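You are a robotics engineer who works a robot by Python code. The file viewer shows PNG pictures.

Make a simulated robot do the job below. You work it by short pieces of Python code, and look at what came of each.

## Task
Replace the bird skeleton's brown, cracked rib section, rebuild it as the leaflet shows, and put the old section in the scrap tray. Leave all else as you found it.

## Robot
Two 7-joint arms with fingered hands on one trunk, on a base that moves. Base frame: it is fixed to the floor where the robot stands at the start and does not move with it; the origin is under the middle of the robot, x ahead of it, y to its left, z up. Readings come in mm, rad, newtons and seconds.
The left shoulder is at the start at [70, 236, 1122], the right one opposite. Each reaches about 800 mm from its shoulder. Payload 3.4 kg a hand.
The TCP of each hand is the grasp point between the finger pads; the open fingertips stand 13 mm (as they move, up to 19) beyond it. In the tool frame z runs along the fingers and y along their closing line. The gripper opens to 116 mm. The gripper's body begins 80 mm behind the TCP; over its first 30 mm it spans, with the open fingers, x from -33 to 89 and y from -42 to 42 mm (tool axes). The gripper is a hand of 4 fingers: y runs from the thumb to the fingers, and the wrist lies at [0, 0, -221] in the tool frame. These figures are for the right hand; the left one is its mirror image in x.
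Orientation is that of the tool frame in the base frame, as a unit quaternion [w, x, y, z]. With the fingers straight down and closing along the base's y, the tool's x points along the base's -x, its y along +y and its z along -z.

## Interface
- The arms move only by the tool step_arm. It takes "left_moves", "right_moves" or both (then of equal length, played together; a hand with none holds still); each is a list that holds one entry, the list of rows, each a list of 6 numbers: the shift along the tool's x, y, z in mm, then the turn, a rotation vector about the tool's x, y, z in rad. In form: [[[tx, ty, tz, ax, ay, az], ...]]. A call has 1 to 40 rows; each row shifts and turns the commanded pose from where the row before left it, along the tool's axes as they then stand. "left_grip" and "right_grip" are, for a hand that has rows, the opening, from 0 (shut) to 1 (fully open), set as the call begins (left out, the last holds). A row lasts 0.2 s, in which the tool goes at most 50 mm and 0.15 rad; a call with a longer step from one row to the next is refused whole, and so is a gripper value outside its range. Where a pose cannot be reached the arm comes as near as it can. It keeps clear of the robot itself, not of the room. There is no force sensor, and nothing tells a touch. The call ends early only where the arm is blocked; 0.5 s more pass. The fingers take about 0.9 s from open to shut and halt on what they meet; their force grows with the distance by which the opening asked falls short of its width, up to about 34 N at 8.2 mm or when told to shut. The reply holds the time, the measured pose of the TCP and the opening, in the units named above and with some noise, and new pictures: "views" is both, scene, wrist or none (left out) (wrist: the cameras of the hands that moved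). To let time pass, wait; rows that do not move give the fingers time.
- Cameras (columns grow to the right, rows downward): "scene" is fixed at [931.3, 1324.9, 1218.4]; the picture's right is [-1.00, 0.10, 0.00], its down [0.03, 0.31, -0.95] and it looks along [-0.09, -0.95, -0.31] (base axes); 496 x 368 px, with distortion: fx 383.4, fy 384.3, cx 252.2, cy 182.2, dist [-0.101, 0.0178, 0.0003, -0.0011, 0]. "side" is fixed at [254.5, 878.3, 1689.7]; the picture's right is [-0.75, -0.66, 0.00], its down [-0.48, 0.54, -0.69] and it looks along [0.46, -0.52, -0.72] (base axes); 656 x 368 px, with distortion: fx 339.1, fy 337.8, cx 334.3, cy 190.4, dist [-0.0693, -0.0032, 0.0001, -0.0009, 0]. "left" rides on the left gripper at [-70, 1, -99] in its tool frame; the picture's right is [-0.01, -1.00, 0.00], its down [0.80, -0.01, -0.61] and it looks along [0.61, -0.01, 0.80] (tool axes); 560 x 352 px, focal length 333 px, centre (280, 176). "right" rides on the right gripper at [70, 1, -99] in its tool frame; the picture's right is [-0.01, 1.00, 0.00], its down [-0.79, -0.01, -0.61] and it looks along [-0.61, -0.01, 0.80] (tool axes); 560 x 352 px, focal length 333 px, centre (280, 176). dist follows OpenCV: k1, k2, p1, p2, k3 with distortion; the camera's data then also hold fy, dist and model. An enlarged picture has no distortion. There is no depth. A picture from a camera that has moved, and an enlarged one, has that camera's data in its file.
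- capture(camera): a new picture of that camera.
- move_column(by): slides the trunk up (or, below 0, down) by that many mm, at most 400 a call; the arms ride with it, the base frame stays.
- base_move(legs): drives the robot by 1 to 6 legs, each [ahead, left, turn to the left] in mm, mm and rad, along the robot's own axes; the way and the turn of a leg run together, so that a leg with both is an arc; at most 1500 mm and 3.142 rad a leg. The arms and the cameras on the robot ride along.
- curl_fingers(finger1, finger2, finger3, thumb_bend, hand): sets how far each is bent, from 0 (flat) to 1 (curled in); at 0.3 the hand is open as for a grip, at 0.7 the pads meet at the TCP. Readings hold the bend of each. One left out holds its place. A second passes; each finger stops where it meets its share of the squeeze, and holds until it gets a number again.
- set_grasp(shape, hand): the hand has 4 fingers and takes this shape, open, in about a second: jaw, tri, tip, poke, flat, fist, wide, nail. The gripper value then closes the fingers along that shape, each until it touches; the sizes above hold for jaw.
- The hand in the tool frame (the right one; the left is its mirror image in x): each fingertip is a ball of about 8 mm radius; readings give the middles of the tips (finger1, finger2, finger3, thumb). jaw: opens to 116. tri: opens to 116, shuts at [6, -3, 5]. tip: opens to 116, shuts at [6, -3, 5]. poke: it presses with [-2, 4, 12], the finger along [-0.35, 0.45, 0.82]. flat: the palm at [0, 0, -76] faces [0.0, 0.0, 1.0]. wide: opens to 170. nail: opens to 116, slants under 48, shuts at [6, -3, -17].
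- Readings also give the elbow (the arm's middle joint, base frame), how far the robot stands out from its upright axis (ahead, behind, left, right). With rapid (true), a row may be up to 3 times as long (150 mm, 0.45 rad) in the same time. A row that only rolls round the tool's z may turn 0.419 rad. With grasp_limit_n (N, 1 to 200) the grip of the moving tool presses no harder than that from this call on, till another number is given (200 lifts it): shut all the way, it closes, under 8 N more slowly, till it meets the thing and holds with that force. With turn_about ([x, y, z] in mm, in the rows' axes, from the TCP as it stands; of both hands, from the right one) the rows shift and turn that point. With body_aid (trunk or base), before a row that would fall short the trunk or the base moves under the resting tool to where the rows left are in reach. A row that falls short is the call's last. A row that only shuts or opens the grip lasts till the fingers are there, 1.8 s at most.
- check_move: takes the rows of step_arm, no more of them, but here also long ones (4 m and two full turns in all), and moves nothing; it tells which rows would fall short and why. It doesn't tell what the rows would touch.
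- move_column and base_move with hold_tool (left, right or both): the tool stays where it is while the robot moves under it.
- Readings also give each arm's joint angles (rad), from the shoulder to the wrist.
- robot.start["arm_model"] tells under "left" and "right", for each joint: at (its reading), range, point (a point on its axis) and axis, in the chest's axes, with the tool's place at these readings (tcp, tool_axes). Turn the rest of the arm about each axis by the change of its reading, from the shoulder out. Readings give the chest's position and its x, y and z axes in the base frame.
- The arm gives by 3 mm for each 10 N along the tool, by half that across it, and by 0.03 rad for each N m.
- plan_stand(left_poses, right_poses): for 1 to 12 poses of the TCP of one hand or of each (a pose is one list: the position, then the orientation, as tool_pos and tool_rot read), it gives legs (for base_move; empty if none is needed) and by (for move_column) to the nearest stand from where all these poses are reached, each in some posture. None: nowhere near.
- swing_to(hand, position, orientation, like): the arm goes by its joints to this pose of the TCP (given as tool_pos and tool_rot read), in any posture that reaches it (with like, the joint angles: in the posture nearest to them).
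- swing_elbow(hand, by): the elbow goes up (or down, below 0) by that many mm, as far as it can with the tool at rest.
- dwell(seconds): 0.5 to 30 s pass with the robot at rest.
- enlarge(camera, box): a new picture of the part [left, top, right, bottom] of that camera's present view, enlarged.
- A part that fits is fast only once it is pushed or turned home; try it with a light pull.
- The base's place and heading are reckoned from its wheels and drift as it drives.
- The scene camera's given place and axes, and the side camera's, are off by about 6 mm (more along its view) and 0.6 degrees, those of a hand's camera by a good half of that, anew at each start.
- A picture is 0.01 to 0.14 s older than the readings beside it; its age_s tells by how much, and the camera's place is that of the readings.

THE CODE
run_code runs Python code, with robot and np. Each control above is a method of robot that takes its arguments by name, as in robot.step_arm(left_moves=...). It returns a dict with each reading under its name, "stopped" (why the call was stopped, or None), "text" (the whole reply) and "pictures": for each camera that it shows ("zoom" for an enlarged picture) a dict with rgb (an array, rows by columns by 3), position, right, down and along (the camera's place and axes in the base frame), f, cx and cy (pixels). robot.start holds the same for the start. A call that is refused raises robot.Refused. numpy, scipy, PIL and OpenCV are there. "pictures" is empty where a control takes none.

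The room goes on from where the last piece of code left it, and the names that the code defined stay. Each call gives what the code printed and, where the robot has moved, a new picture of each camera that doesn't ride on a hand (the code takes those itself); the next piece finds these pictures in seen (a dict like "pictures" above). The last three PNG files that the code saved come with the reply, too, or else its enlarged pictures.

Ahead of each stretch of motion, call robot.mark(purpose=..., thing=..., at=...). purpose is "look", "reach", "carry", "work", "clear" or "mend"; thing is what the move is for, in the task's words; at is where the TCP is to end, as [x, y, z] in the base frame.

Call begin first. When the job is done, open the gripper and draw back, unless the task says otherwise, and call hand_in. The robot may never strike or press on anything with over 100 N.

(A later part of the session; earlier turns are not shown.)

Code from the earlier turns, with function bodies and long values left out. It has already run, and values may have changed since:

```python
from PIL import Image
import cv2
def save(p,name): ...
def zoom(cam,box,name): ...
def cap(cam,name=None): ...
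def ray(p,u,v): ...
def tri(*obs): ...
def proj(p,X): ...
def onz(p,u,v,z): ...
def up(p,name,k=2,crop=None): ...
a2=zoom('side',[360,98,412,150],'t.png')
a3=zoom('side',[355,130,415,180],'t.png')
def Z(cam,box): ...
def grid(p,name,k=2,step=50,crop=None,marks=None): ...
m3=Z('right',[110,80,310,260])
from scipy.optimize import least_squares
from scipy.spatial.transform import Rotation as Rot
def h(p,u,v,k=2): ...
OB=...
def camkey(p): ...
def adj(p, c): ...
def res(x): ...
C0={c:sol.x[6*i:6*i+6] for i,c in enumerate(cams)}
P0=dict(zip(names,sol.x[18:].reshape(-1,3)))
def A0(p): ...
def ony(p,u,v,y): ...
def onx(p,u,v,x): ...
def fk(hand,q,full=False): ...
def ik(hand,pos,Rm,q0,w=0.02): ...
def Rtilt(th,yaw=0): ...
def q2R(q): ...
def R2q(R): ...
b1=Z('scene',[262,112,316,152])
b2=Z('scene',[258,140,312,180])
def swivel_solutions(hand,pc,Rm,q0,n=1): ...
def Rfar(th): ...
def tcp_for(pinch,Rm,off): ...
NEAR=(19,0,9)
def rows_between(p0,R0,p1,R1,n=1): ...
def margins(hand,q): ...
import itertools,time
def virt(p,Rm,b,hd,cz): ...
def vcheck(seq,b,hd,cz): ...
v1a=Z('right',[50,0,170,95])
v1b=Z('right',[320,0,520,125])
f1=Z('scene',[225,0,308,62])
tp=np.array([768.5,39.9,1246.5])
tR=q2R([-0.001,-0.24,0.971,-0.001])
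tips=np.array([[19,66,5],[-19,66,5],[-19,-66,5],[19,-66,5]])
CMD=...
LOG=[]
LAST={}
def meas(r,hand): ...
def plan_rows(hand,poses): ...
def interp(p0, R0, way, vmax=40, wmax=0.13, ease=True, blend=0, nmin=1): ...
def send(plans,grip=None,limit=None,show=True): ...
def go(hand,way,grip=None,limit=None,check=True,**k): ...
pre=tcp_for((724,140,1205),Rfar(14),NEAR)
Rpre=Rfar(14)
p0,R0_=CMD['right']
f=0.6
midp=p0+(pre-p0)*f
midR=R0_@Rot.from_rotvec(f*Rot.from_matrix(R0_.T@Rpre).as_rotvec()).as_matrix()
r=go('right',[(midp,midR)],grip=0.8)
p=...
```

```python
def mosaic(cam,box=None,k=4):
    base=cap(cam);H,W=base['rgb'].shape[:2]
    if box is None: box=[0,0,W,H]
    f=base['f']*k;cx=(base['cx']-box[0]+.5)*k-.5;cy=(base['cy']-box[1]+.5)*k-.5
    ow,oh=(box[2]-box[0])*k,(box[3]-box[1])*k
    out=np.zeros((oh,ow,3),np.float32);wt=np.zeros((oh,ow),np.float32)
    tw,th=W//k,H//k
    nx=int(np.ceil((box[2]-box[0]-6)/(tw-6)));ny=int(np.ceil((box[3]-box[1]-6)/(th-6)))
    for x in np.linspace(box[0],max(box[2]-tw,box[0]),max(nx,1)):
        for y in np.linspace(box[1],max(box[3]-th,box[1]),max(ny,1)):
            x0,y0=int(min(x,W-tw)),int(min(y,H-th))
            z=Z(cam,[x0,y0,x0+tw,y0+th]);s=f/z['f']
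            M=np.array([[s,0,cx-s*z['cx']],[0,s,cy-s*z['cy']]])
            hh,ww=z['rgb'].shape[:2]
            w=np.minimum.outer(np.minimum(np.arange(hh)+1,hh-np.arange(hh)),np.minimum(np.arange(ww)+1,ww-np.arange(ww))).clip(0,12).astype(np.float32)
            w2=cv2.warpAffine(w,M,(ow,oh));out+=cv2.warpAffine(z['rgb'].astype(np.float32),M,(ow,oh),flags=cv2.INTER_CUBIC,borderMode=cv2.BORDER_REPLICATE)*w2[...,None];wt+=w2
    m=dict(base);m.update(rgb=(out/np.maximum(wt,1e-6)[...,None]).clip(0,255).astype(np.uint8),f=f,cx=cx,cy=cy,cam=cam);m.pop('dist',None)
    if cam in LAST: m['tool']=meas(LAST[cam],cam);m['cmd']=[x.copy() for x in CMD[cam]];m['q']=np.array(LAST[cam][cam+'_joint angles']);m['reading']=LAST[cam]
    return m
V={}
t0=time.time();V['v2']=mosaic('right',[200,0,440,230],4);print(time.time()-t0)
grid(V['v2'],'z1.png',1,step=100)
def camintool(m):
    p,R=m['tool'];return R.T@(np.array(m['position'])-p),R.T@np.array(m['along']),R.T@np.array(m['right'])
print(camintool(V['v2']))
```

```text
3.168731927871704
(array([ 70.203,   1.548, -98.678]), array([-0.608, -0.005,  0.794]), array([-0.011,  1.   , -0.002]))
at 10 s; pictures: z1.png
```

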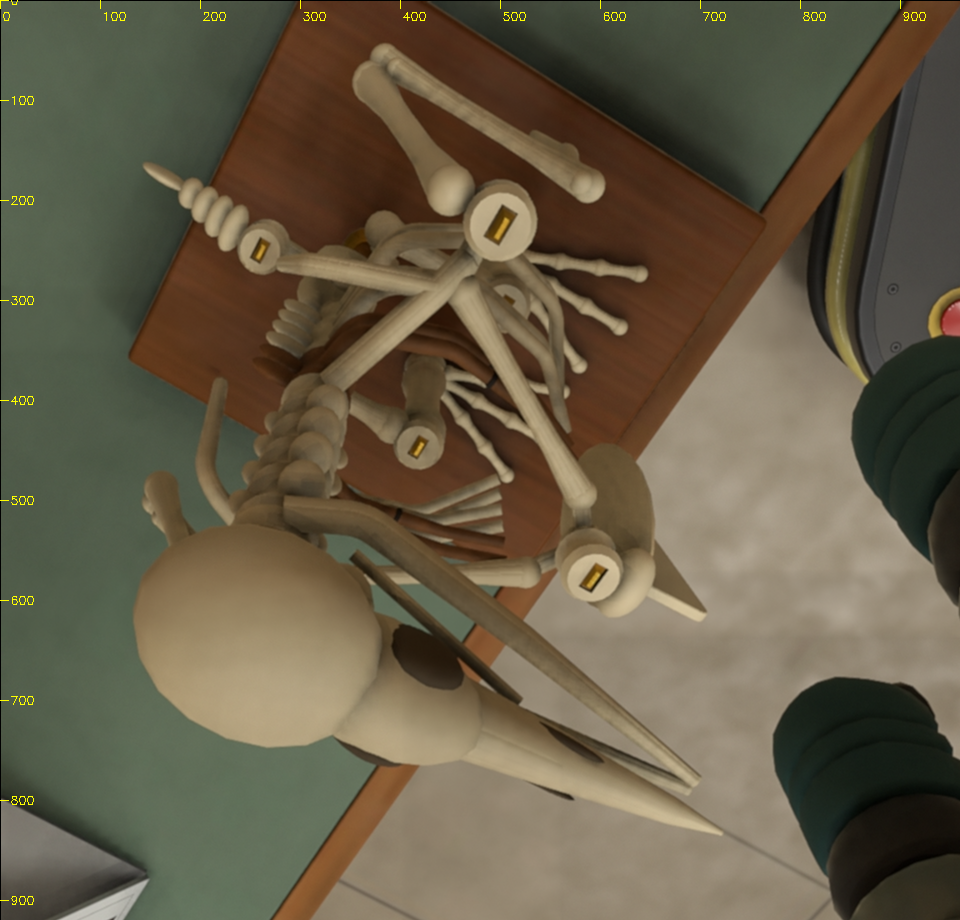

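```python
r=go('right',[(pre,Rpre)],grip=0.55)
if r:
    V['v3']=mosaic('right',[120,0,440,300],4);grid(V['v3'],'z1.png',1,step=100);print(camintool(V['v3']));print(r['right_fingertips'],r['right_bend'])
    V['s3']=mosaic('scene',[240,20,330,140],6);grid(V['s3'],'z2.png',1,step=100)
    V['d3']=mosaic('side',[340,40,450,200],6);grid(V['d3'],'z3.png',1,step=100)
```

```text
right t 12.3 n 10 stop None pos [ 702.4  138.8 1208.2] dpos [-1.  -1.2 -0.9] drot(deg) [-0.31  0.11 -0.27] gap 63.6 q [ 2.15 -0.07 -1.72  0.82 -1.26  1.78 -0.23] chest z 1187.7
(array([ 70.071,   2.216, -99.988]), array([-0.608, -0.005,  0.794]), array([-0.009,  1.   , -0.001]))
[[18.3, 40.6, 5.1], [-18.3, 39.5, 4.8], [-18.8, -40.0, 5.0], [19.2, -38.8, 4.8]] [0.48, 0.48, 0.48, 0.48]
at 12 s; pictures: scene, side, z1.png, z2.png, z3.png
```

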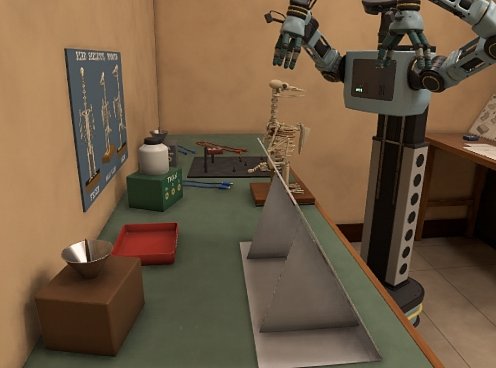

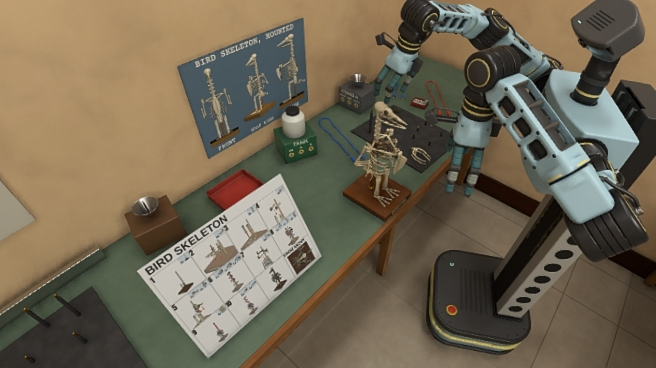

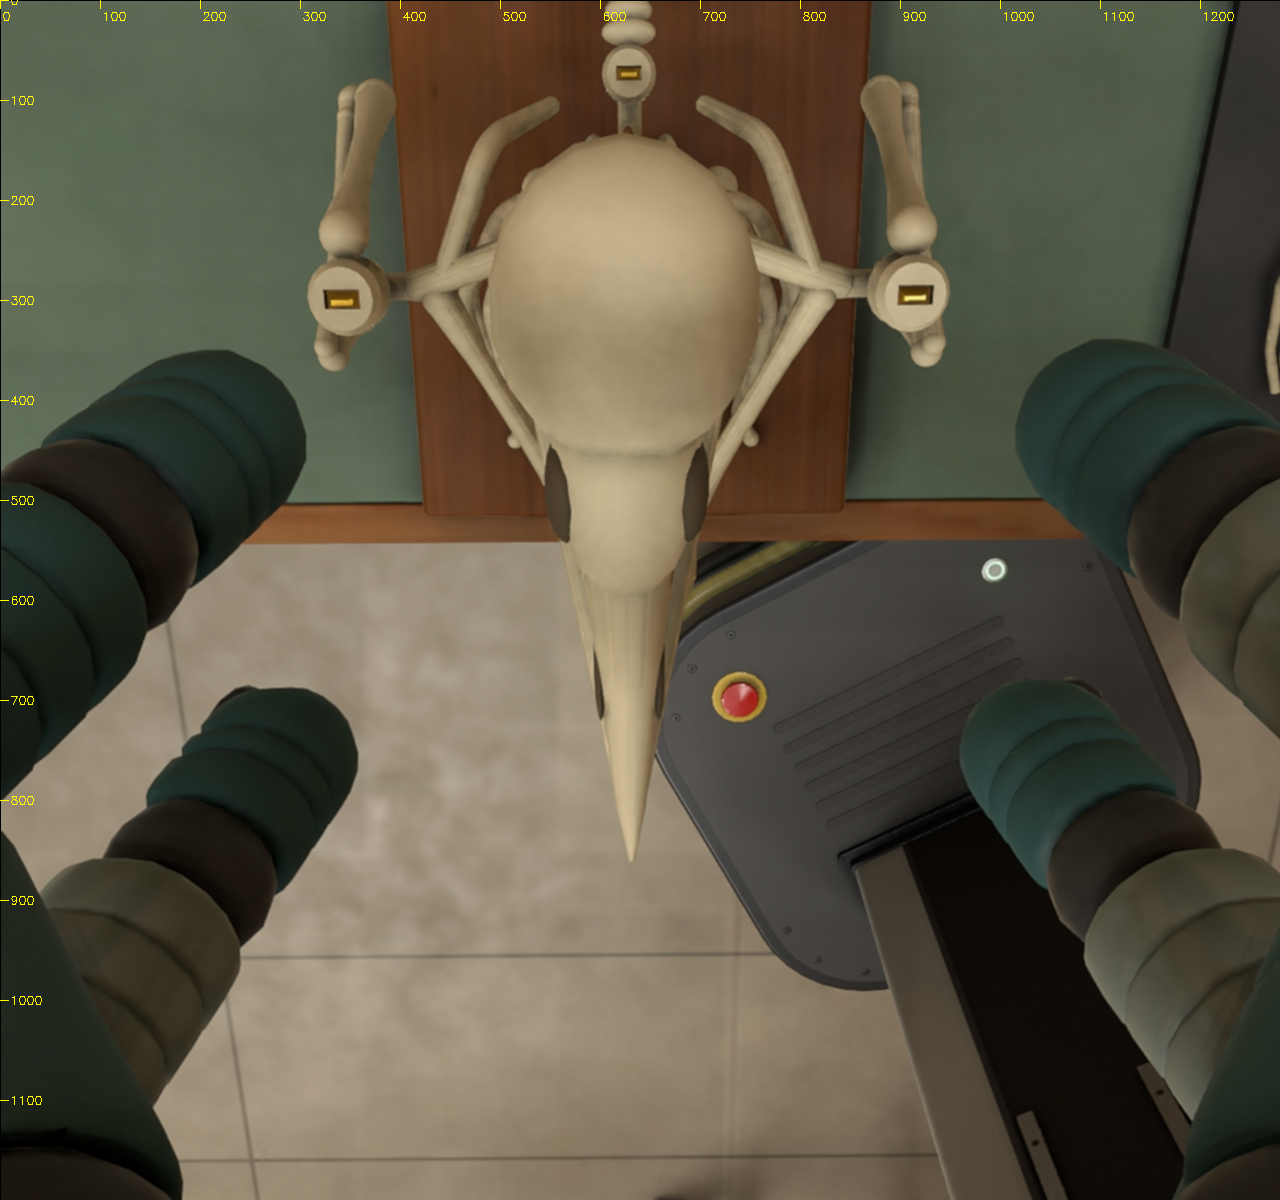

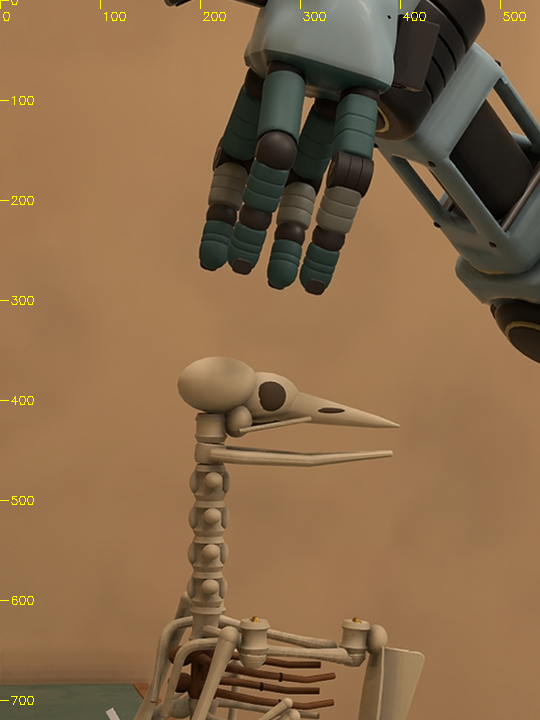

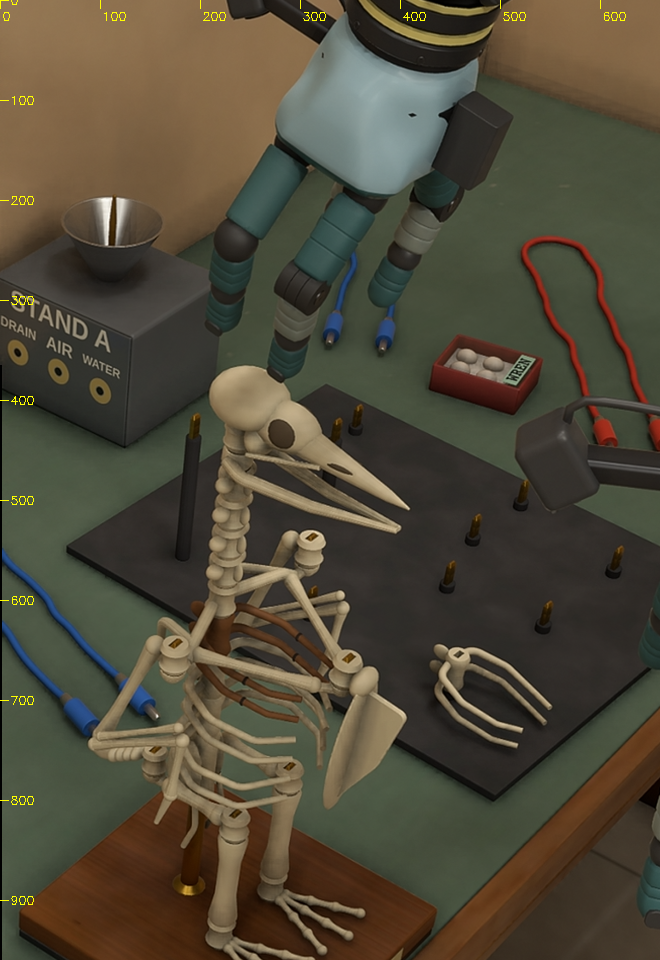

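```python
NEAR=(19,0,5);LOW=(-19,0,5)
def ortho(M):
    U,_,Vt=np.linalg.svd(M);return U@Vt
def camR(p): return ortho(np.array([p['right'],p['down'],p['along']],float).T)
# nominal mount in the tool frame (averaged from the readings)
MOUNT={'right':(np.array([70.2,1.0,-99.2]),ortho(np.array([[-0.0097,1,-0.0013],[-0.7942,-0.0086,-0.6076],[-0.6076,-0.0049,0.7942]]).T))}
def circle_fit(p,c0,r0,a0,a1,dark_inside=True):
    # sub-pixel outline points between the angles a0..a1 (deg), then a circle
    im=cv2.GaussianBlur(p['rgb'].astype(np.float32),(0,0),1.0);pts=[]
    for a in np.radians(np.linspace(a0,a1,40)):
        rr=np.linspace(r0*0.8,r0*1.2,61);xs=c0[0]+rr*np.cos(a);ys=c0[1]+rr*np.sin(a)
        s=cv2.remap(im,xs[None].astype(np.float32),ys[None].astype(np.float32),cv2.INTER_LINEAR)[0]
        g=np.linalg.norm(np.gradient(s,axis=0),axis=1);i=np.argmax(g);pts.append((xs[i],ys[i]))
    return np.array(pts)
def ball_dir(p,pts):
    D=np.array([[(u-p['cx'])/p['f'],(v-p['cy'])/p['f'],1] for u,v in pts]);D/=np.linalg.norm(D,axis=1)[:,None]
    def f(x):
        c=np.array([x[0],x[1],1]);c/=np.linalg.norm(c);return np.arccos(np.clip(D@c,-1,1))-x[2]
    m=D.mean(0);s=least_squares(f,[m[0]/m[2],m[1]/m[2]+0.02,0.06],loss='soft_l1',f_scale=0.001)
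    return np.array([p['cx']+p['f']*s.x[0],p['cy']+p['f']*s.x[1]]),s.x[2]
m=V['v3'];allp=[];TIP3={}
for n,c0,r0,a0,a1,t in[('thumb',(208,443),95,-110,40,(19,-40,5)),('f1',(1113,434),95,140,290,(19,40,5)),('f3',(282,762),75,-90,40,(-19,-40,5)),('f2',(1036,756),75,140,270,(-19,40,5))]:
    pts=circle_fit(m,c0,r0,a0,a1);allp+=list(pts);c,ang=ball_dir(m,pts)
    tc=MOUNT['right'][1].T@(np.array(t)-MOUNT['right'][0])
    print(n,c.round(1),'dist for r=8:',8/np.sin(ang),'nominal',np.array([m['cx']+m['f']*tc[0]/tc[2],m['cy']+m['f']*tc[1]/tc[2]]).round(1),np.linalg.norm(tc));TIP3[n]=(c,t)
grid(m,'z1.png',1,step=100,marks=allp+[v[0] for v in TIP3.values()],crop=[0,300,1280,900])
tp,tR=m['tool']
tips=np.array([[19,40,5],[-19,40,5],[-19,-40,5],[19,-40,5]])
grid(V['s3'],'z2.png',4,step=20,marks=[proj(A0(V['s3']),tp+tR@t) for t in tips],crop=[170,200,370,320])
grid(V['d3'],'z3.png',4,step=20,marks=[proj(A0(V['d3']),tp+tR@t) for t in tips],crop=[180,240,440,400])
```

```text
thumb [215.2 439.9] dist for r=8: 129.77236207227293 nominal [167.1 445.2] 123.12627664312767
f1 [1106.7  429.7] dist for r=8: 130.12379069726944 nominal [1102.6  436.3] 122.47481373735582
f3 [282.5 759.3] dist for r=8: 150.20678289789606 nominal [250.6 782. ] 143.1617267288992
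f2 [1033.7  753.1] dist for r=8: 152.31759980884462 nominal [1028.3  775.5] 142.60182327025137
at 12 s; pictures: z1.png, z2.png, z3.png
```

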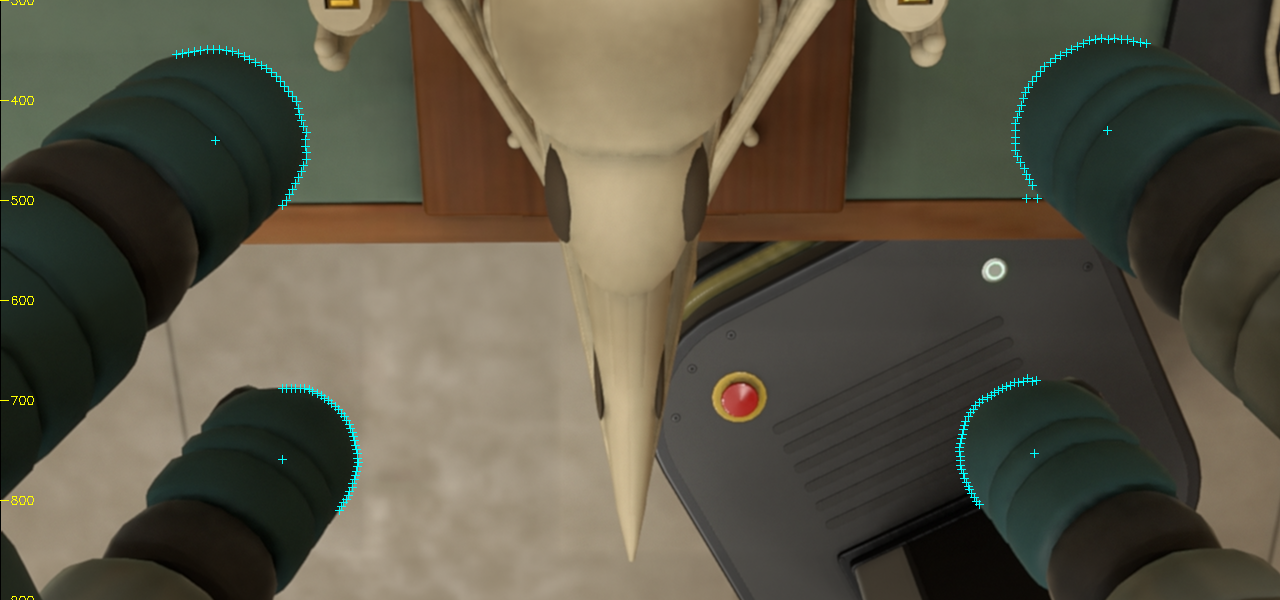

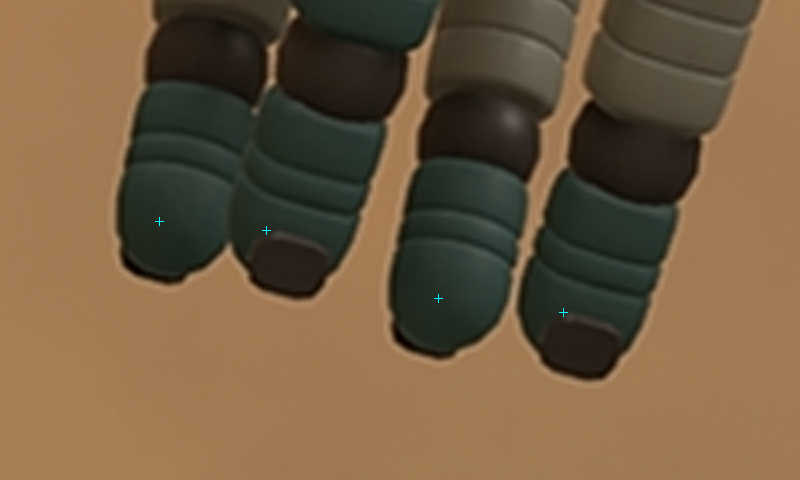

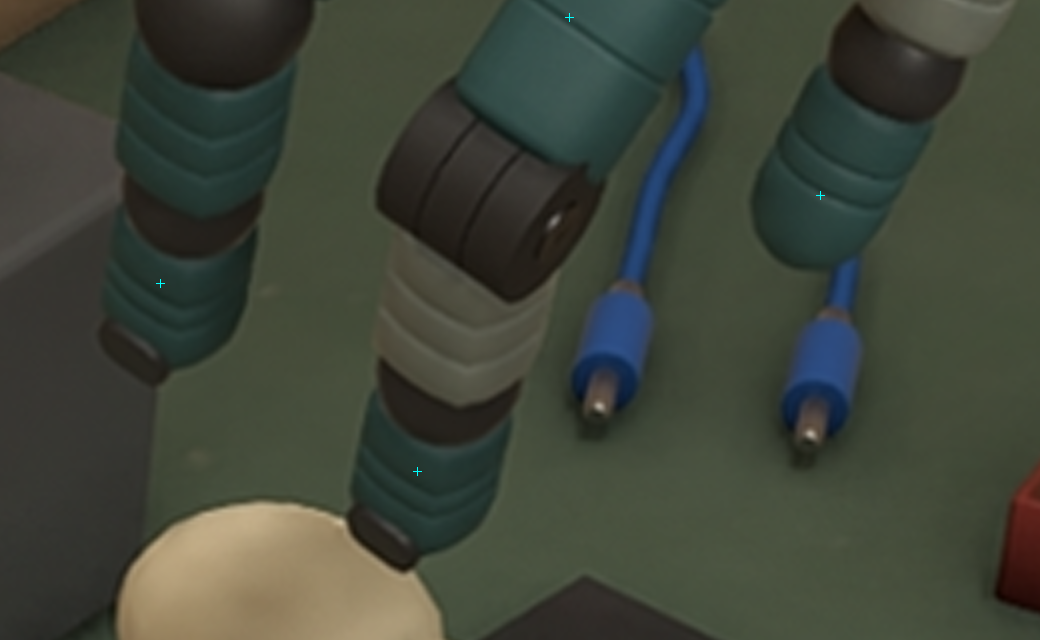

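```python
def c4(p,u,v,x0,y0,k=4): return (p,x0+(u+.5)/k-.5,y0+(v+.5)/k-.5)
for z in (v1a,v1b):
    z['cam']='right';z['tool']=(np.array([768.5,39.9,1246.5]),q2R([-0.001,-0.24,0.971,-0.001]));z['view']='v1'
m3['cam']='right';m3['tool']=(np.array([557.0,-115.9,1181.5]),q2R([-0.001,0,1,-0.001]));m3['view']='v0'
for k in('v2','v3'):V[k]['view']=k
def camof(p):
    if 'cam' in p: return p['cam']
    return camkey(p)
def toolprior(p):
    # mean of the tool reading and of the tool pose that the camera's data imply
    cam=p['cam'];mp,mR=MOUNT[cam]
    R2=camR(p)@mR.T;p2=np.array(p['position'])-R2@mp
    p1,R1=p['tool']
    return (p1+p2)/2,R1@Rot.from_rotvec(0.5*Rot.from_matrix(R1.T@R2).as_rotvec()).as_matrix()
OBS={n:list(o) for n,o in OB.items()}
OBS['J'].append(h(v1a,484,436));OBS['I'].append(h(v1a,299,128));OBS['matFL'].append(h(v1a,849,630))
OBS['tailpin']=[h(b2,80,427),h(a3,364,515),h(v1b,186,170),(V['v2'],261,250),(V['v3'],628,74)]
OBS['wingL']=[h(b1,365,198),h(a3,412,256),(V['v3'],341,302)]
OBS['wingR']=[h(a2,730,452),(V['v2'],501,224),(V['v3'],915,297)]
OBS['stpin']=[h(b1,671,201),h(a3,839,291),(V['v2'],593,579)]
OBS['hipL']=[h(b2,530,380),h(a3,559,675),(V['v2'],418,447)]
OBS['hipR']=[h(b2,470,308),h(a3,694,557)]
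OBS['beak']=[h(a1,759,215),h(a2,957,389),(V['v2'],722,833),(V['v3'],631,862)]
OBS['jawtip']=[h(a1,741,279),h(a2,931,436),(V['v2'],694,784)]
# points fixed in the tool: (picture,u,v,tool point,view picture that holds the tool pose)
TOBS=[(V['v3'],c[0],c[1],t,V['v3'],2.0) for c,t in TIP3.values()]
for uv,t in[((174,217),(19,40,5)),((288,236),(19,-40,5)),((450,297),(-19,40,5)),((579,316),(-19,-40,5))]: TOBS.append(c4(V['s3'],*uv,170,200)+(t,V['v3'],1.0))
for uv,t in[((816,205),(-19,40,5)),((172,305),(19,-40,5)),((421,492),(-19,-40,5))]: TOBS.append(c4(V['d3'],*uv,180,240)+(t,V['v3'],1.2))
for uv,t in[((207,620),(-19,-66,5)),((311,622),(19,-66,5)),((475,616),(-19,66,5)),((583,619),(19,66,5))]: TOBS.append(h(f1,*uv)+(t,v1a,1.0))
from scipy.sparse import lil_matrix
CAL={'scene':C0['scene'].copy(),'side':C0['side'].copy(),'right':np.zeros(6),'left':np.zeros(6)};VP={};PT=dict(P0);SHIFT=np.zeros(3)
def viewpose(p,d=None,sh=None):
    tp,tR=p.setdefault('prior',None) or toolprior(p)
    p['prior']=(tp,tR)
    if d is None:d=VP.get(p.get('view'),np.zeros(6))
    tR=Rot.from_rotvec(d[3:]).as_matrix()@tR;tp=tp+d[:3]
    if p.get('view')=='v0':
        sh=SHIFT if sh is None else sh;Rz=Rot.from_rotvec([0,0,sh[2]]).as_matrix()
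        tp=Rz@(tp-[220,-118,0])+[220+sh[0],-118+sh[1],0];tR=Rz@tR
    return tp,tR
def mount(cam,c=None):
    c=CAL[cam] if c is None else c;mp,mR=MOUNT[cam]
    return mp+mR@c[:3],mR@Rot.from_rotvec(c[3:]).as_matrix()
def withpose(p,pos,R):
    q={k:p[k] for k in('rgb','f','cx','cy')};q['position']=pos;q['right'],q['down'],q['along']=R.T;return q
def W(p,cal=None,vp=None,sh=None):
    # the picture with its corrected pose in the base frame
    cal=cal or CAL;cam=camof(p)
    if cam in('scene','side'): return adj(p,cal[cam])
    tp,tR=viewpose(p,None if vp is None else vp[p['view']],sh);mp,mR=mount(cam,cal[cam])
    return withpose(p,tp+tR@mp,tR@mR)
def TF(p):
    # the hand picture with its pose in the tool frame
    return withpose(p,*mount(p['cam']))
EXTRA=[]
def BA(verbose=True):
    global SHIFT
    names=list(OBS);cams=['scene','side','right','left']
    views=sorted({o[0]['view'] for n in names for o in OBS[n] if 'view' in o[0]}|{o[4]['view'] for o in TOBS})
    for n in names:
        if n not in PT: PT[n]=tri(*[(W(o[0]),o[1],o[2]) for o in OBS[n]])[0]
    nv=len(views);i0=27+6*nv
    def unpack(x): return {c:x[6*i:6*i+6] for i,c in enumerate(cams)},x[24:27],{v:x[27+6*i:33+6*i] for i,v in enumerate(views)},dict(zip(names,x[i0:].reshape(-1,3)))
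    lab=[]
    def res(x):
        cal,sh,vp,X=unpack(x);cache={};r=[];lab.clear()
        def w(p):
            if id(p) not in cache: cache[id(p)]=W(p,cal,vp,sh)
            return cache[id(p)]
        for n in names:
            for o in OBS[n]:
                p=o[0];sg=o[3] if len(o)>3 else (0.7 if camof(p) in('scene','side') or p.get('view')=='v0' else 1.3)
                r+=list((proj(w(p),X[n])-o[1:3])/sg);lab.append((n,p.get('view',camof(p))))
        for p,u,v,t,vw,sg in TOBS:
            tp,tR=viewpose(vw,vp[vw['view']],sh);r+=list((proj(w(p),tp+tR@np.array(t,float))-[u,v])/sg);lab.append(('tip',p.get('view',camof(p))))
        for c in cams: r+=list(cal[c]/np.array((5,5,9,.008,.008,.008) if c in('scene','side') else (3,3,5,.005,.005,.005)))
        r+=list(sh/[5,5,.01])
        for v in views: r+=list(vp[v]/[.45,.45,.45,.0012,.0012,.0012])
        zs=np.array([X[n][2] for n in 'GCDEFAB']);r+=list((zs-zs.mean())/0.15)
        r.append((X['matFR'][2]-X['matFL'][2])/0.3)
        for e in EXTRA: r+=list(np.atleast_1d(e(X)))
        return np.array(r)
    x0=np.r_[np.concatenate([CAL[c] for c in cams]),SHIFT,np.concatenate([VP.get(v,np.zeros(6)) for v in views]),np.concatenate([PT[n] for n in names])]
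    xs=np.r_[[1,1,1,.002,.002,.002]*4,1,1,.002,[1,1,1,.002,.002,.002]*nv,np.ones(3*len(names))]
    s=least_squares(res,x0,x_scale=xs,loss='soft_l1',f_scale=2.0,max_nfev=30)
    cal,sh,vp,X=unpack(s.x);CAL.update({k:v.copy() for k,v in cal.items()});VP.update({k:v.copy() for k,v in vp.items()});PT.update({k:v.copy() for k,v in X.items()});SHIFT=sh.copy()
    r=res(s.x)
    if verbose:
        print('cost',round(s.cost,1),'n',len(r),'shift',SHIFT)
        for c in cams:print(c,CAL[c][:3].round(2),np.degrees(CAL[c][3:]).round(2))
        for v in views:print(v,VP[v][:3].round(2),np.degrees(VP[v][3:]).round(2))
        print('big:',[(l,r[2*i:2*i+2].round(1).tolist()) for i,l in enumerate(lab) if np.abs(r[2*i:2*i+2]).max()>2.5])
BA()
for n in PT: print(n,PT[n].round(1))
```

```text
Traceback (most recent call last):
  File "code26", line 94, in <module>
    BA()
    ~~^^
  File "code26", line 60, in BA
    views=sorted({o[0]['view'] for n in names for o in OBS[n] if 'view' in o[0]}|{o[4]['view'] for o in TOBS})
                                                                 ^^^^^^^^^^^^^^
TypeError: argument of type 'int' is not iterable
at 12 s; pictures: none, as the robot has not moved
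```

```python
sc_a1=Z('scene',[262,76,312,128])
OBS['beak'][0]=h(sc_a1,759,215);OBS['jawtip'][0]=h(sc_a1,741,279)
BA()
for n in PT: print(n,PT[n].round(1))
```

```text
cost 39.3 n 221 shift [ 2.022 -0.051 -0.01 ]
scene [-6.86  4.14  3.43] [ 0.31  1.26 -0.39]
side [-5.47 -3.63  5.39] [-0.22  0.2  -0.04]
right [-2.59  1.67 -5.74] [-0.1   0.17 -0.04]
left [-0. -0.  0.] [ 0. -0.  0.]
v0 [ 0.02 -0.   -0.14] [ 0.    0.02 -0.01]
v1 [ 0.5  -0.03  0.49] [-0.    0.02  0.02]
v2 [-0.13  0.59  0.24] [ 0.05 -0.01 -0.01]
v3 [-0.47 -0.54 -0.59] [-0.06 -0.01  0.03]
big: []
J [ 941.7 -140.3  908.8]
H [ 912.5 -285.7  847.1]
G [ 937.1 -359.7  813.4]
I [ 947.2 -215.3  811.9]
C [ 787.4 -356.8  813.4]
D [ 791.3 -295.4  813.4]
E [ 775.3 -234.6  813.4]
F [ 831.7 -144.1  813.6]
A [ 694.3 -329.1  813.4]
B [ 700.1 -239.7  813.4]
K [ 710.9 -135.   824.7]
matFR [ 994.6 -403.6  787.7]
matFL [1013.8  -95.   787.7]
beak [ 629.1  141.4 1125.8]
jawtip [ 632.8  141.1 1112.2]
stpin [ 647.   141.2 1027. ]
wingL [ 713.1  201.  1037.1]
tailpin [760.1 140.2 897.1]
hipL [685.6 166.9 911.2]
hipR [685.7 114.4 911. ]
wingR [ 712.7   80.3 1036.9]
at 12 s; pictures: 105_zoom.png
```

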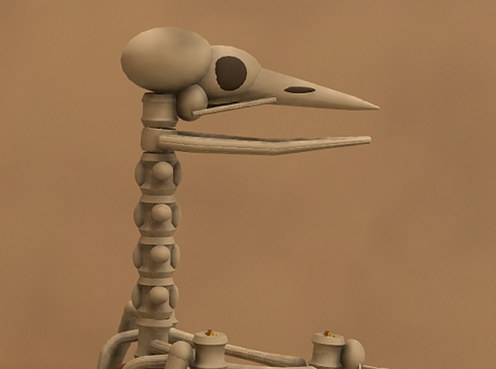

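```python
S1=W(sc_a1)
for n,uv,y in[('cran top',(335,54),140.6),('cran back',(242,120),140.6),('cran front',(426,120),140.6),('orbit top',(440,91),140.6),('eye',(462,146),152),('beak base top',(522,135),140.6),('beak base bot',(522,208),140.6),('hub top L',(287,187),140.6),('hub top R',(352,187),140.6),('skull hub bot L',(283,250),140.6),('skull hub bot R',(355,250),140.6),('jaw hub top',(318,258),149),('jaw hub bot',(316,306),149),('v4 L',(283,318),140.6),('v4 R',(352,318),140.6),('v4 ball',(325,342),152),('v4 bot',(315,390),149),('v3 ball',(322,426),152),('v3 bot',(313,474),149),('v2 ball',(319,509),152),('v2 bot',(312,556),149),('v1 ball',(317,591),152),('v1 bot',(311,638),149),('v1 L',(277,626),140.6),('v1 R',(346,626),140.6),('jaw rod root',(322,278),149),('jaw rod mid',(550,296),150)]:
    print(n,ony(*h(S1,*uv),y).round(1))
m=W(V['v3'])
for n,uv,z in[('cran L',(490,300),1146),('cran R',(761,300),1146),('cran back',(625,134),1146),('orbit L',(547,480),1140),('orbit R',(708,480),1140),('beak L',(588,600),1136),('beak R',(673,600),1136),('beak L2',(602,700),1133),('beak R2',(661,700),1133)]:
    print(n,onz(m,*uv,z).round(1))
m=W(V['v2'])
for n,o2,o1 in[('jaw R root',(288,506),None)]: print(n,onz(m,*o2,1112).round(1))
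for uv in[(365,515),(520,632)]: print('jaw rod',onz(m,*uv,1110).round(1))
print(viewpose(V['v3'])[0]-CMD['right'][0])
```

```text
cran top [ 724.9  140.6 1159.4]
cran back [ 744.9  140.6 1145.4]
cran front [ 704.3  140.6 1145.6]
orbit top [ 701.4  140.6 1151.8]
eye [ 698.5  152.  1140.9]
beak base top [ 682.9  140.6 1142.6]
beak base bot [ 682.2  140.6 1127. ]
hub top L [ 734.6  140.6 1131.3]
hub top R [ 720.2  140.6 1131.3]
skull hub bot L [ 735.   140.6 1117.9]
skull hub bot R [ 719.1  140.6 1117.9]
jaw hub top [ 728.7  149.  1116.9]
jaw hub bot [ 728.8  149.  1106.6]
v4 L [ 734.6  140.6 1103.3]
v4 R [ 719.2  140.6 1103.3]
v4 ball [ 727.2  152.  1099.2]
v4 bot [ 728.5  149.  1088.6]
v3 ball [ 727.2  152.  1081.2]
v3 bot [ 728.4  149.  1070.4]
v2 ball [ 727.3  152.  1063.2]
v2 bot [ 728.   149.  1052.5]
v1 ball [ 727.2  152.  1045.2]
v1 bot [ 727.7  149.  1034.4]
v1 L [ 734.   140.6 1035.8]
v1 R [ 718.3  140.6 1035.7]
jaw rod root [ 727.7  149.  1112.6]
jaw rod mid [ 677.2  150.  1109. ]
cran L [ 725.9  158.5 1146. ]
cran R [ 725.4  123.  1146. ]
cran back [ 745.6  140.5 1146. ]
orbit L [ 700.3  152.4 1140. ]
orbit R [ 700.   129.4 1140. ]
beak L [ 680.8  147.2 1136. ]
beak R [ 680.6  134.3 1136. ]
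beak L2 [ 663.   145.5 1133. ]
beak R2 [ 662.9  136.2 1133. ]
jaw R root [ 728.2  131.2 1112. ]
jaw rod [ 715.1  126.4 1110. ]
jaw rod [ 678.7  131.7 1110. ]
[-1.66  -2.358 -1.145]
at 12 s; pictures: none, as the robot has not moved
```

```python
OFF={}
def setoff(hand,tp,tR): OFF[hand]=(tp-CMD[hand][0],tR@CMD[hand][1].T)
def aim(hand,p,R):
    dp,dR=OFF[hand];return (np.array(p,float)-dp,dR.T@R)
def RZ(d): return Rot.from_euler('z',d,degrees=True).as_matrix()
def pin(hand,pt,R,off): return aim(hand,tcp_for(pt,R,off),R)
setoff('right',*viewpose(V['v3']))
YS=-0.5
Rsk=RZ(YS)@Rfar(10)
robot.mark(purpose='reach',thing='skull',at=[709,141,1146])
r=go('right',[pin('right',(728.3,140.6,1144.6),Rsk,NEAR)],vmax=25)
def handview(name,box=(120,0,440,300),cam='right',k=4):
    V[name]=mosaic(cam,list(box),k);V[name]['view']=name;return V[name]
m=handview('v4');grid(m,'z1.png',1,step=100,marks=[proj(W(m),PT[n]) for n in('wingL','wingR','beak','tailpin')])
s=mosaic('scene',[250,60,320,130],6);grid(s,'z2.png',2,step=50)
tp,tR=viewpose(m);print(tp+tR@NEAR,tp+tR@LOW)
```

```text
right t 13.5 n 4 stop None pos [ 708.8  139.4 1146.2] dpos [-1.6 -3.7 -1.2] drot(deg) [-0.35  0.24  0.05] gap 63.6 q [ 2.04  0.01 -1.74  0.95 -1.27  1.69 -0.17] chest z 1187.7
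[ 727.464  138.792 1144.752] [ 690.036  138.966 1138.183]
at 14 s; pictures: scene, side, z1.png, z2.png
```

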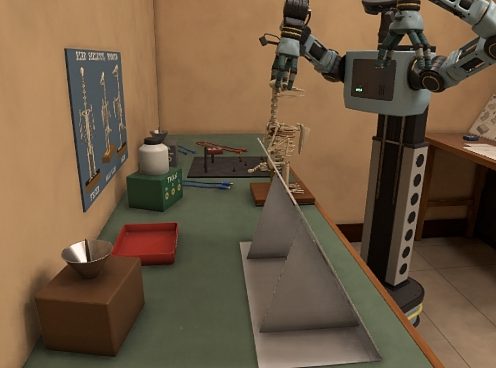

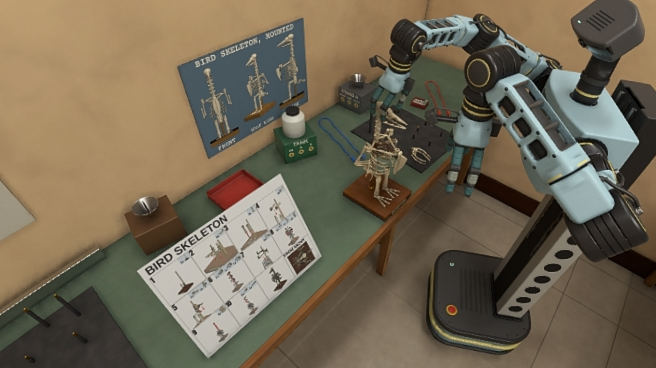

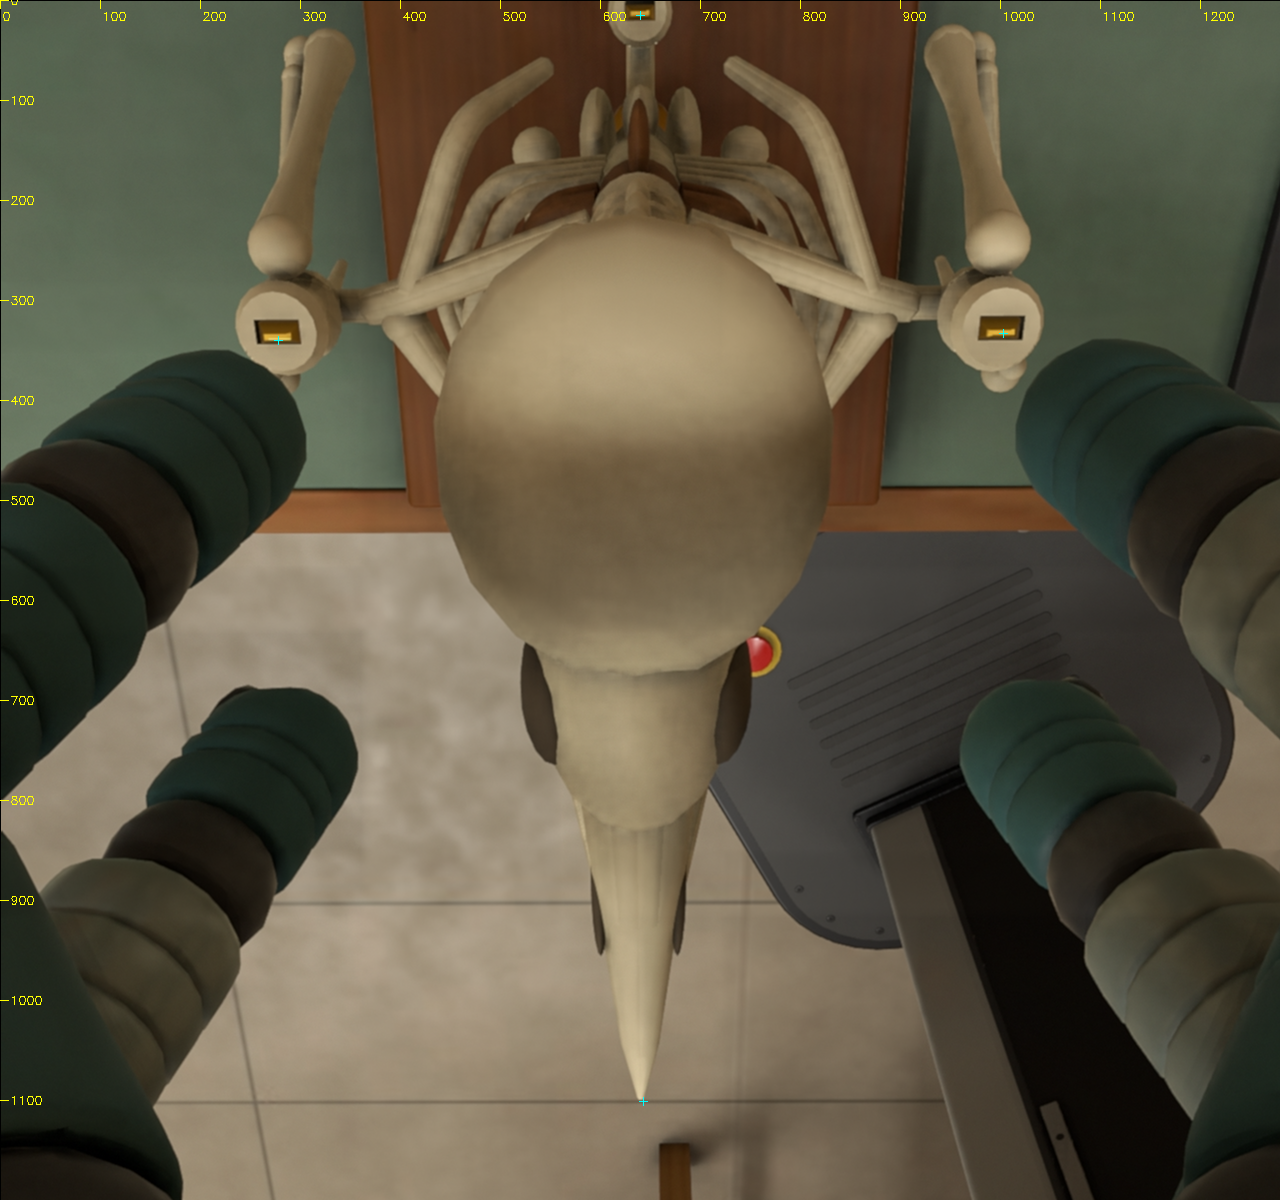

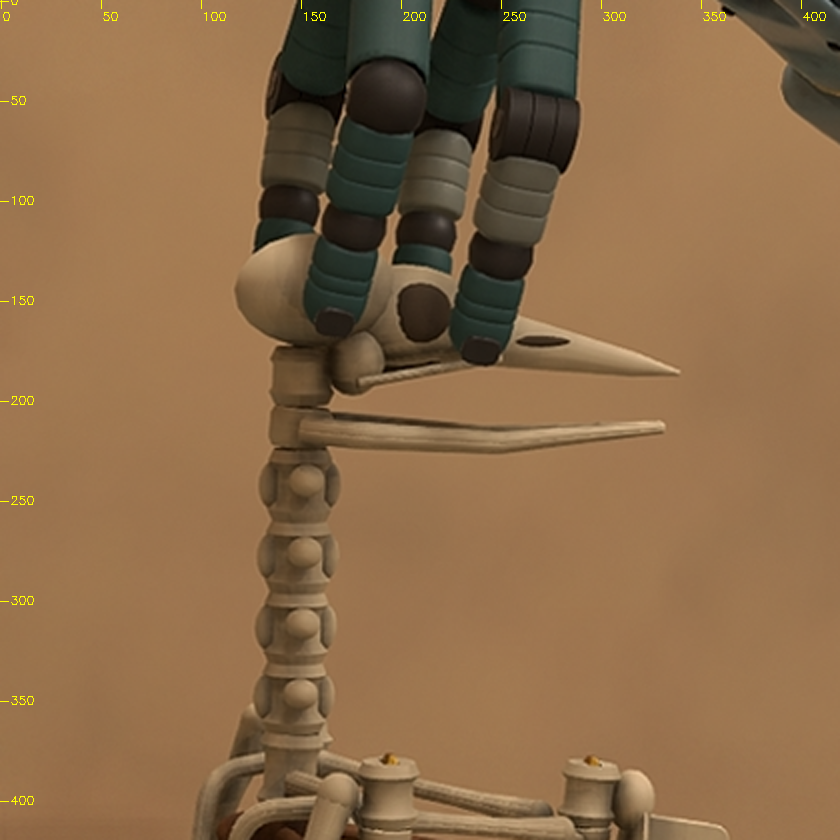

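```python
def fixview(m,obs,sig=1.3,keep=True):
    # obs: list of (name or point,u,v)
    def f(d):
        w=W(m,vp={m['view']:d})
        return np.r_[np.concatenate([(proj(w,PT[o[0]] if isinstance(o[0],str) else o[0])-o[1:3])/sig for o in obs]),d/[.5,.5,.5,.0012,.0012,.0012]]
    s=least_squares(f,np.zeros(6),x_scale=[1,1,1,.002,.002,.002],loss='soft_l1',f_scale=2.);VP[m['view']]=s.x
    print('view',m['view'],'dev',s.x[:3].round(2),np.degrees(s.x[3:]).round(2),'res px',(s.fun[:-6]*sig).round(1))
    if keep:
        for o in obs:
            if isinstance(o[0],str): OBS.setdefault(o[0],[]).append((m,o[1],o[2]))
    return viewpose(m)
tp,tR=fixview(V['v4'],[('wingL',277,337),('wingR',1001,332),('beak',642,1101),('tailpin',640,13)])
print(tp+tR@NEAR,tp+tR@LOW)
setoff('right',tp,tR)
tgt=pin('right',(728.0,140.6,1144.6),Rsk,NEAR)
r=send({'right':[tgt]*6},{'right':0},limit=14)
print(r['right_fingertips'],r['right_bend'])
m=handview('v5');grid(m,'z1.png',1,step=100,marks=[proj(W(m),PT[n]) for n in('wingL','wingR','beak','tailpin')])
s=mosaic('scene',[250,60,320,130],6);grid(s,'z2.png',2,step=50)
tp,tR=viewpose(m);print(tp+tR@NEAR,tp+tR@LOW)
```

```text
view v4 dev [-0.26 -0.17 -0.2 ] [0.   0.02 0.03] res px [-0.3  1.5  1.5 -0.2 -0.3 -1.  -0.7  0.3]
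[ 727.204  138.629 1144.543] [ 689.774  138.786 1137.988]
right t 15.3 n 6 stop None pos [ 709.   138.8 1147.8] dpos [-2.2 -6.4  0.4] drot(deg) [-0.26  0.31 -0.02] gap 26.3 q [ 2.04 -0.01 -1.74  0.92 -1.27  1.69 -0.17] chest z 1187.7
[[19.2, 24.7, 4.9], [-18.2, 15.7, 4.8], [-19.3, -16.0, 4.7], [18.4, -25.6, 4.8]] [0.59, 0.64, 0.64, 0.59]
[ 728.475  139.291 1145.149] [ 691.049  139.691 1138.579]
at 15 s; pictures: scene, side, z1.png, z2.png
```

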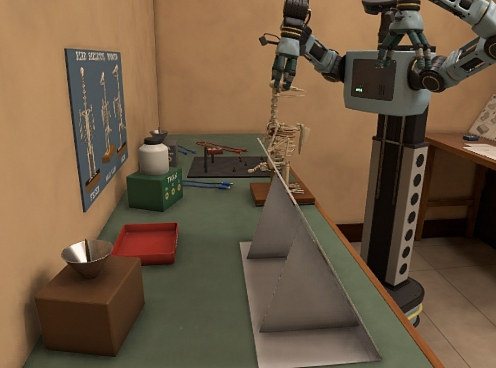

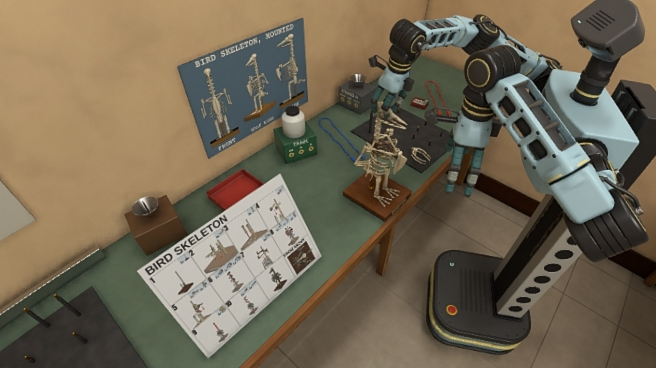

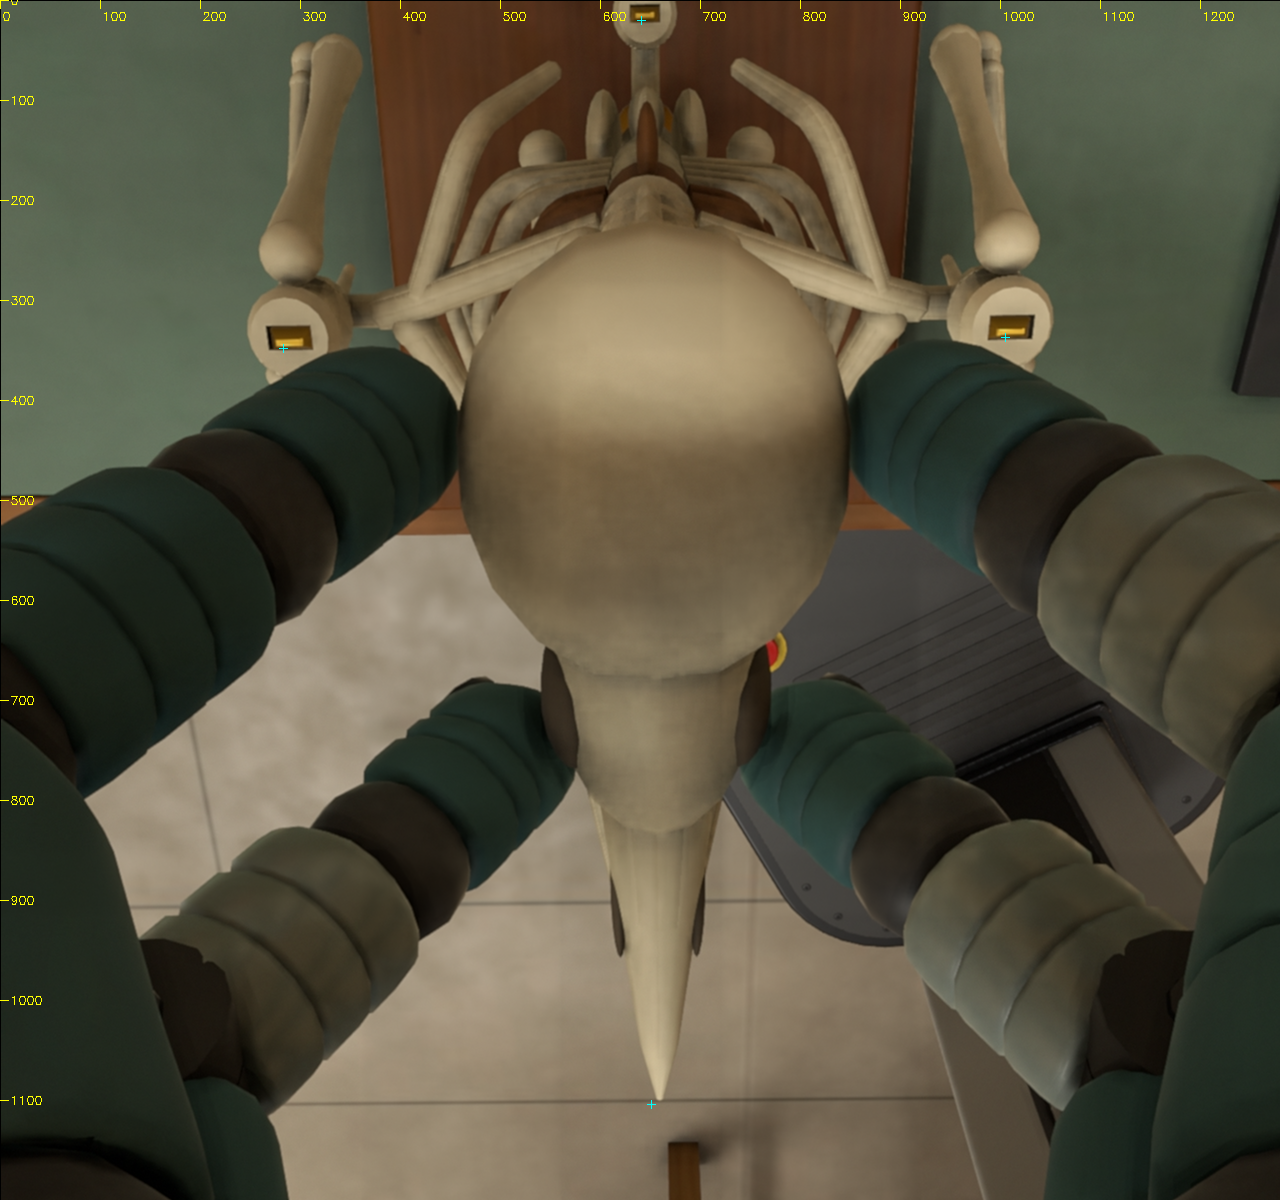

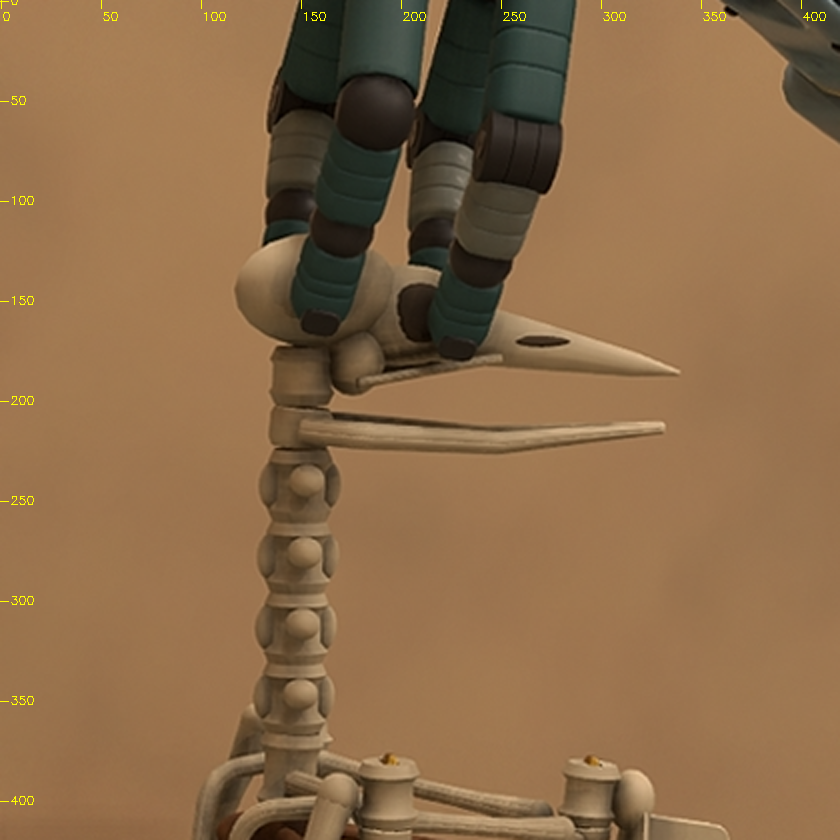

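```python
def fixview(m,obs,sig=1.3,keep=True):
    def f(d):
        w=W(m,vp={m['view']:d})
        return np.r_[np.concatenate([(proj(w,PT[o[0]] if isinstance(o[0],str) else o[0])-o[1:3])/sig for o in obs]),d/[.7,.7,.7,.0015,.0015,.0015]]
    s=least_squares(f,np.zeros(6),x_scale=[1,1,1,.002,.002,.002],loss='soft_l1',f_scale=2.);VP[m['view']]=s.x
    tp,tR=viewpose(m)
    print('view',m['view'],'dev',s.x[:3].round(2),np.degrees(s.x[3:]).round(2),'res px',(s.fun[:-6]*sig).round(1),'\n   true-cmd',(tp-m['cmd'][0]).round(2),np.degrees(Rot.from_matrix(tR@m['cmd'][1].T).as_rotvec()).round(2))
    if keep:
        for o in obs:
            if isinstance(o[0],str): OBS.setdefault(o[0],[]).append((m,o[1],o[2]))
    return tp,tR
tp,tR=fixview(V['v5'],[('wingL',288,343),('wingR',1011,331),('tailpin',645,15)])
print(tp+tR@NEAR,tp+tR@LOW);GR={'skull':(tp,tR,[x.copy() for x in CMD['right']])}
ref=mosaic('scene',[240,70,330,215],6)
def up(hand,steps,grip=None,limit=None):
    p,R=CMD[hand];return send({hand:[(p+np.array([0,0,z]),R) for z in np.cumsum(steps)]},None if grip is None else {hand:grip},limit)
robot.mark(purpose='work',thing='skull (pull it off the rod)',at=[709,141,1175])
r=up('right',[2,2,2])
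print(r['right_fingertips'])
s=mosaic('scene',[240,70,330,215],6)
Image.fromarray(np.hstack([ref['rgb'],s['rgb']])).save('z1.png')
```

```text
view v5 dev [-0.77  0.77  0.08] [ 0.03  0.03 -0.01] res px [-0.1 -0.1 -0.1  0.3 -0.3  0.3] 
   true-cmd [-3.05 -4.93 -0.53] [-0.22  0.25 -0.06]
[ 727.702  140.063 1145.219] [ 690.273  140.472 1138.671]
right t 16.4 n 3 stop None pos [ 708.7  141.9 1154.9] dpos [-2.5 -3.3  1.5] drot(deg) [-0.35  0.42 -0.26] gap 25.3 q [ 2.05 -0.03 -1.74  0.88 -1.26  1.71 -0.19] chest z 1187.7
[[18.8, 21.9, 4.9], [-19.5, 14.5, 3.9], [-19.6, -13.6, 3.5], [19.2, -21.7, 4.2]]
at 16 s; pictures: scene, side, z1.png
```

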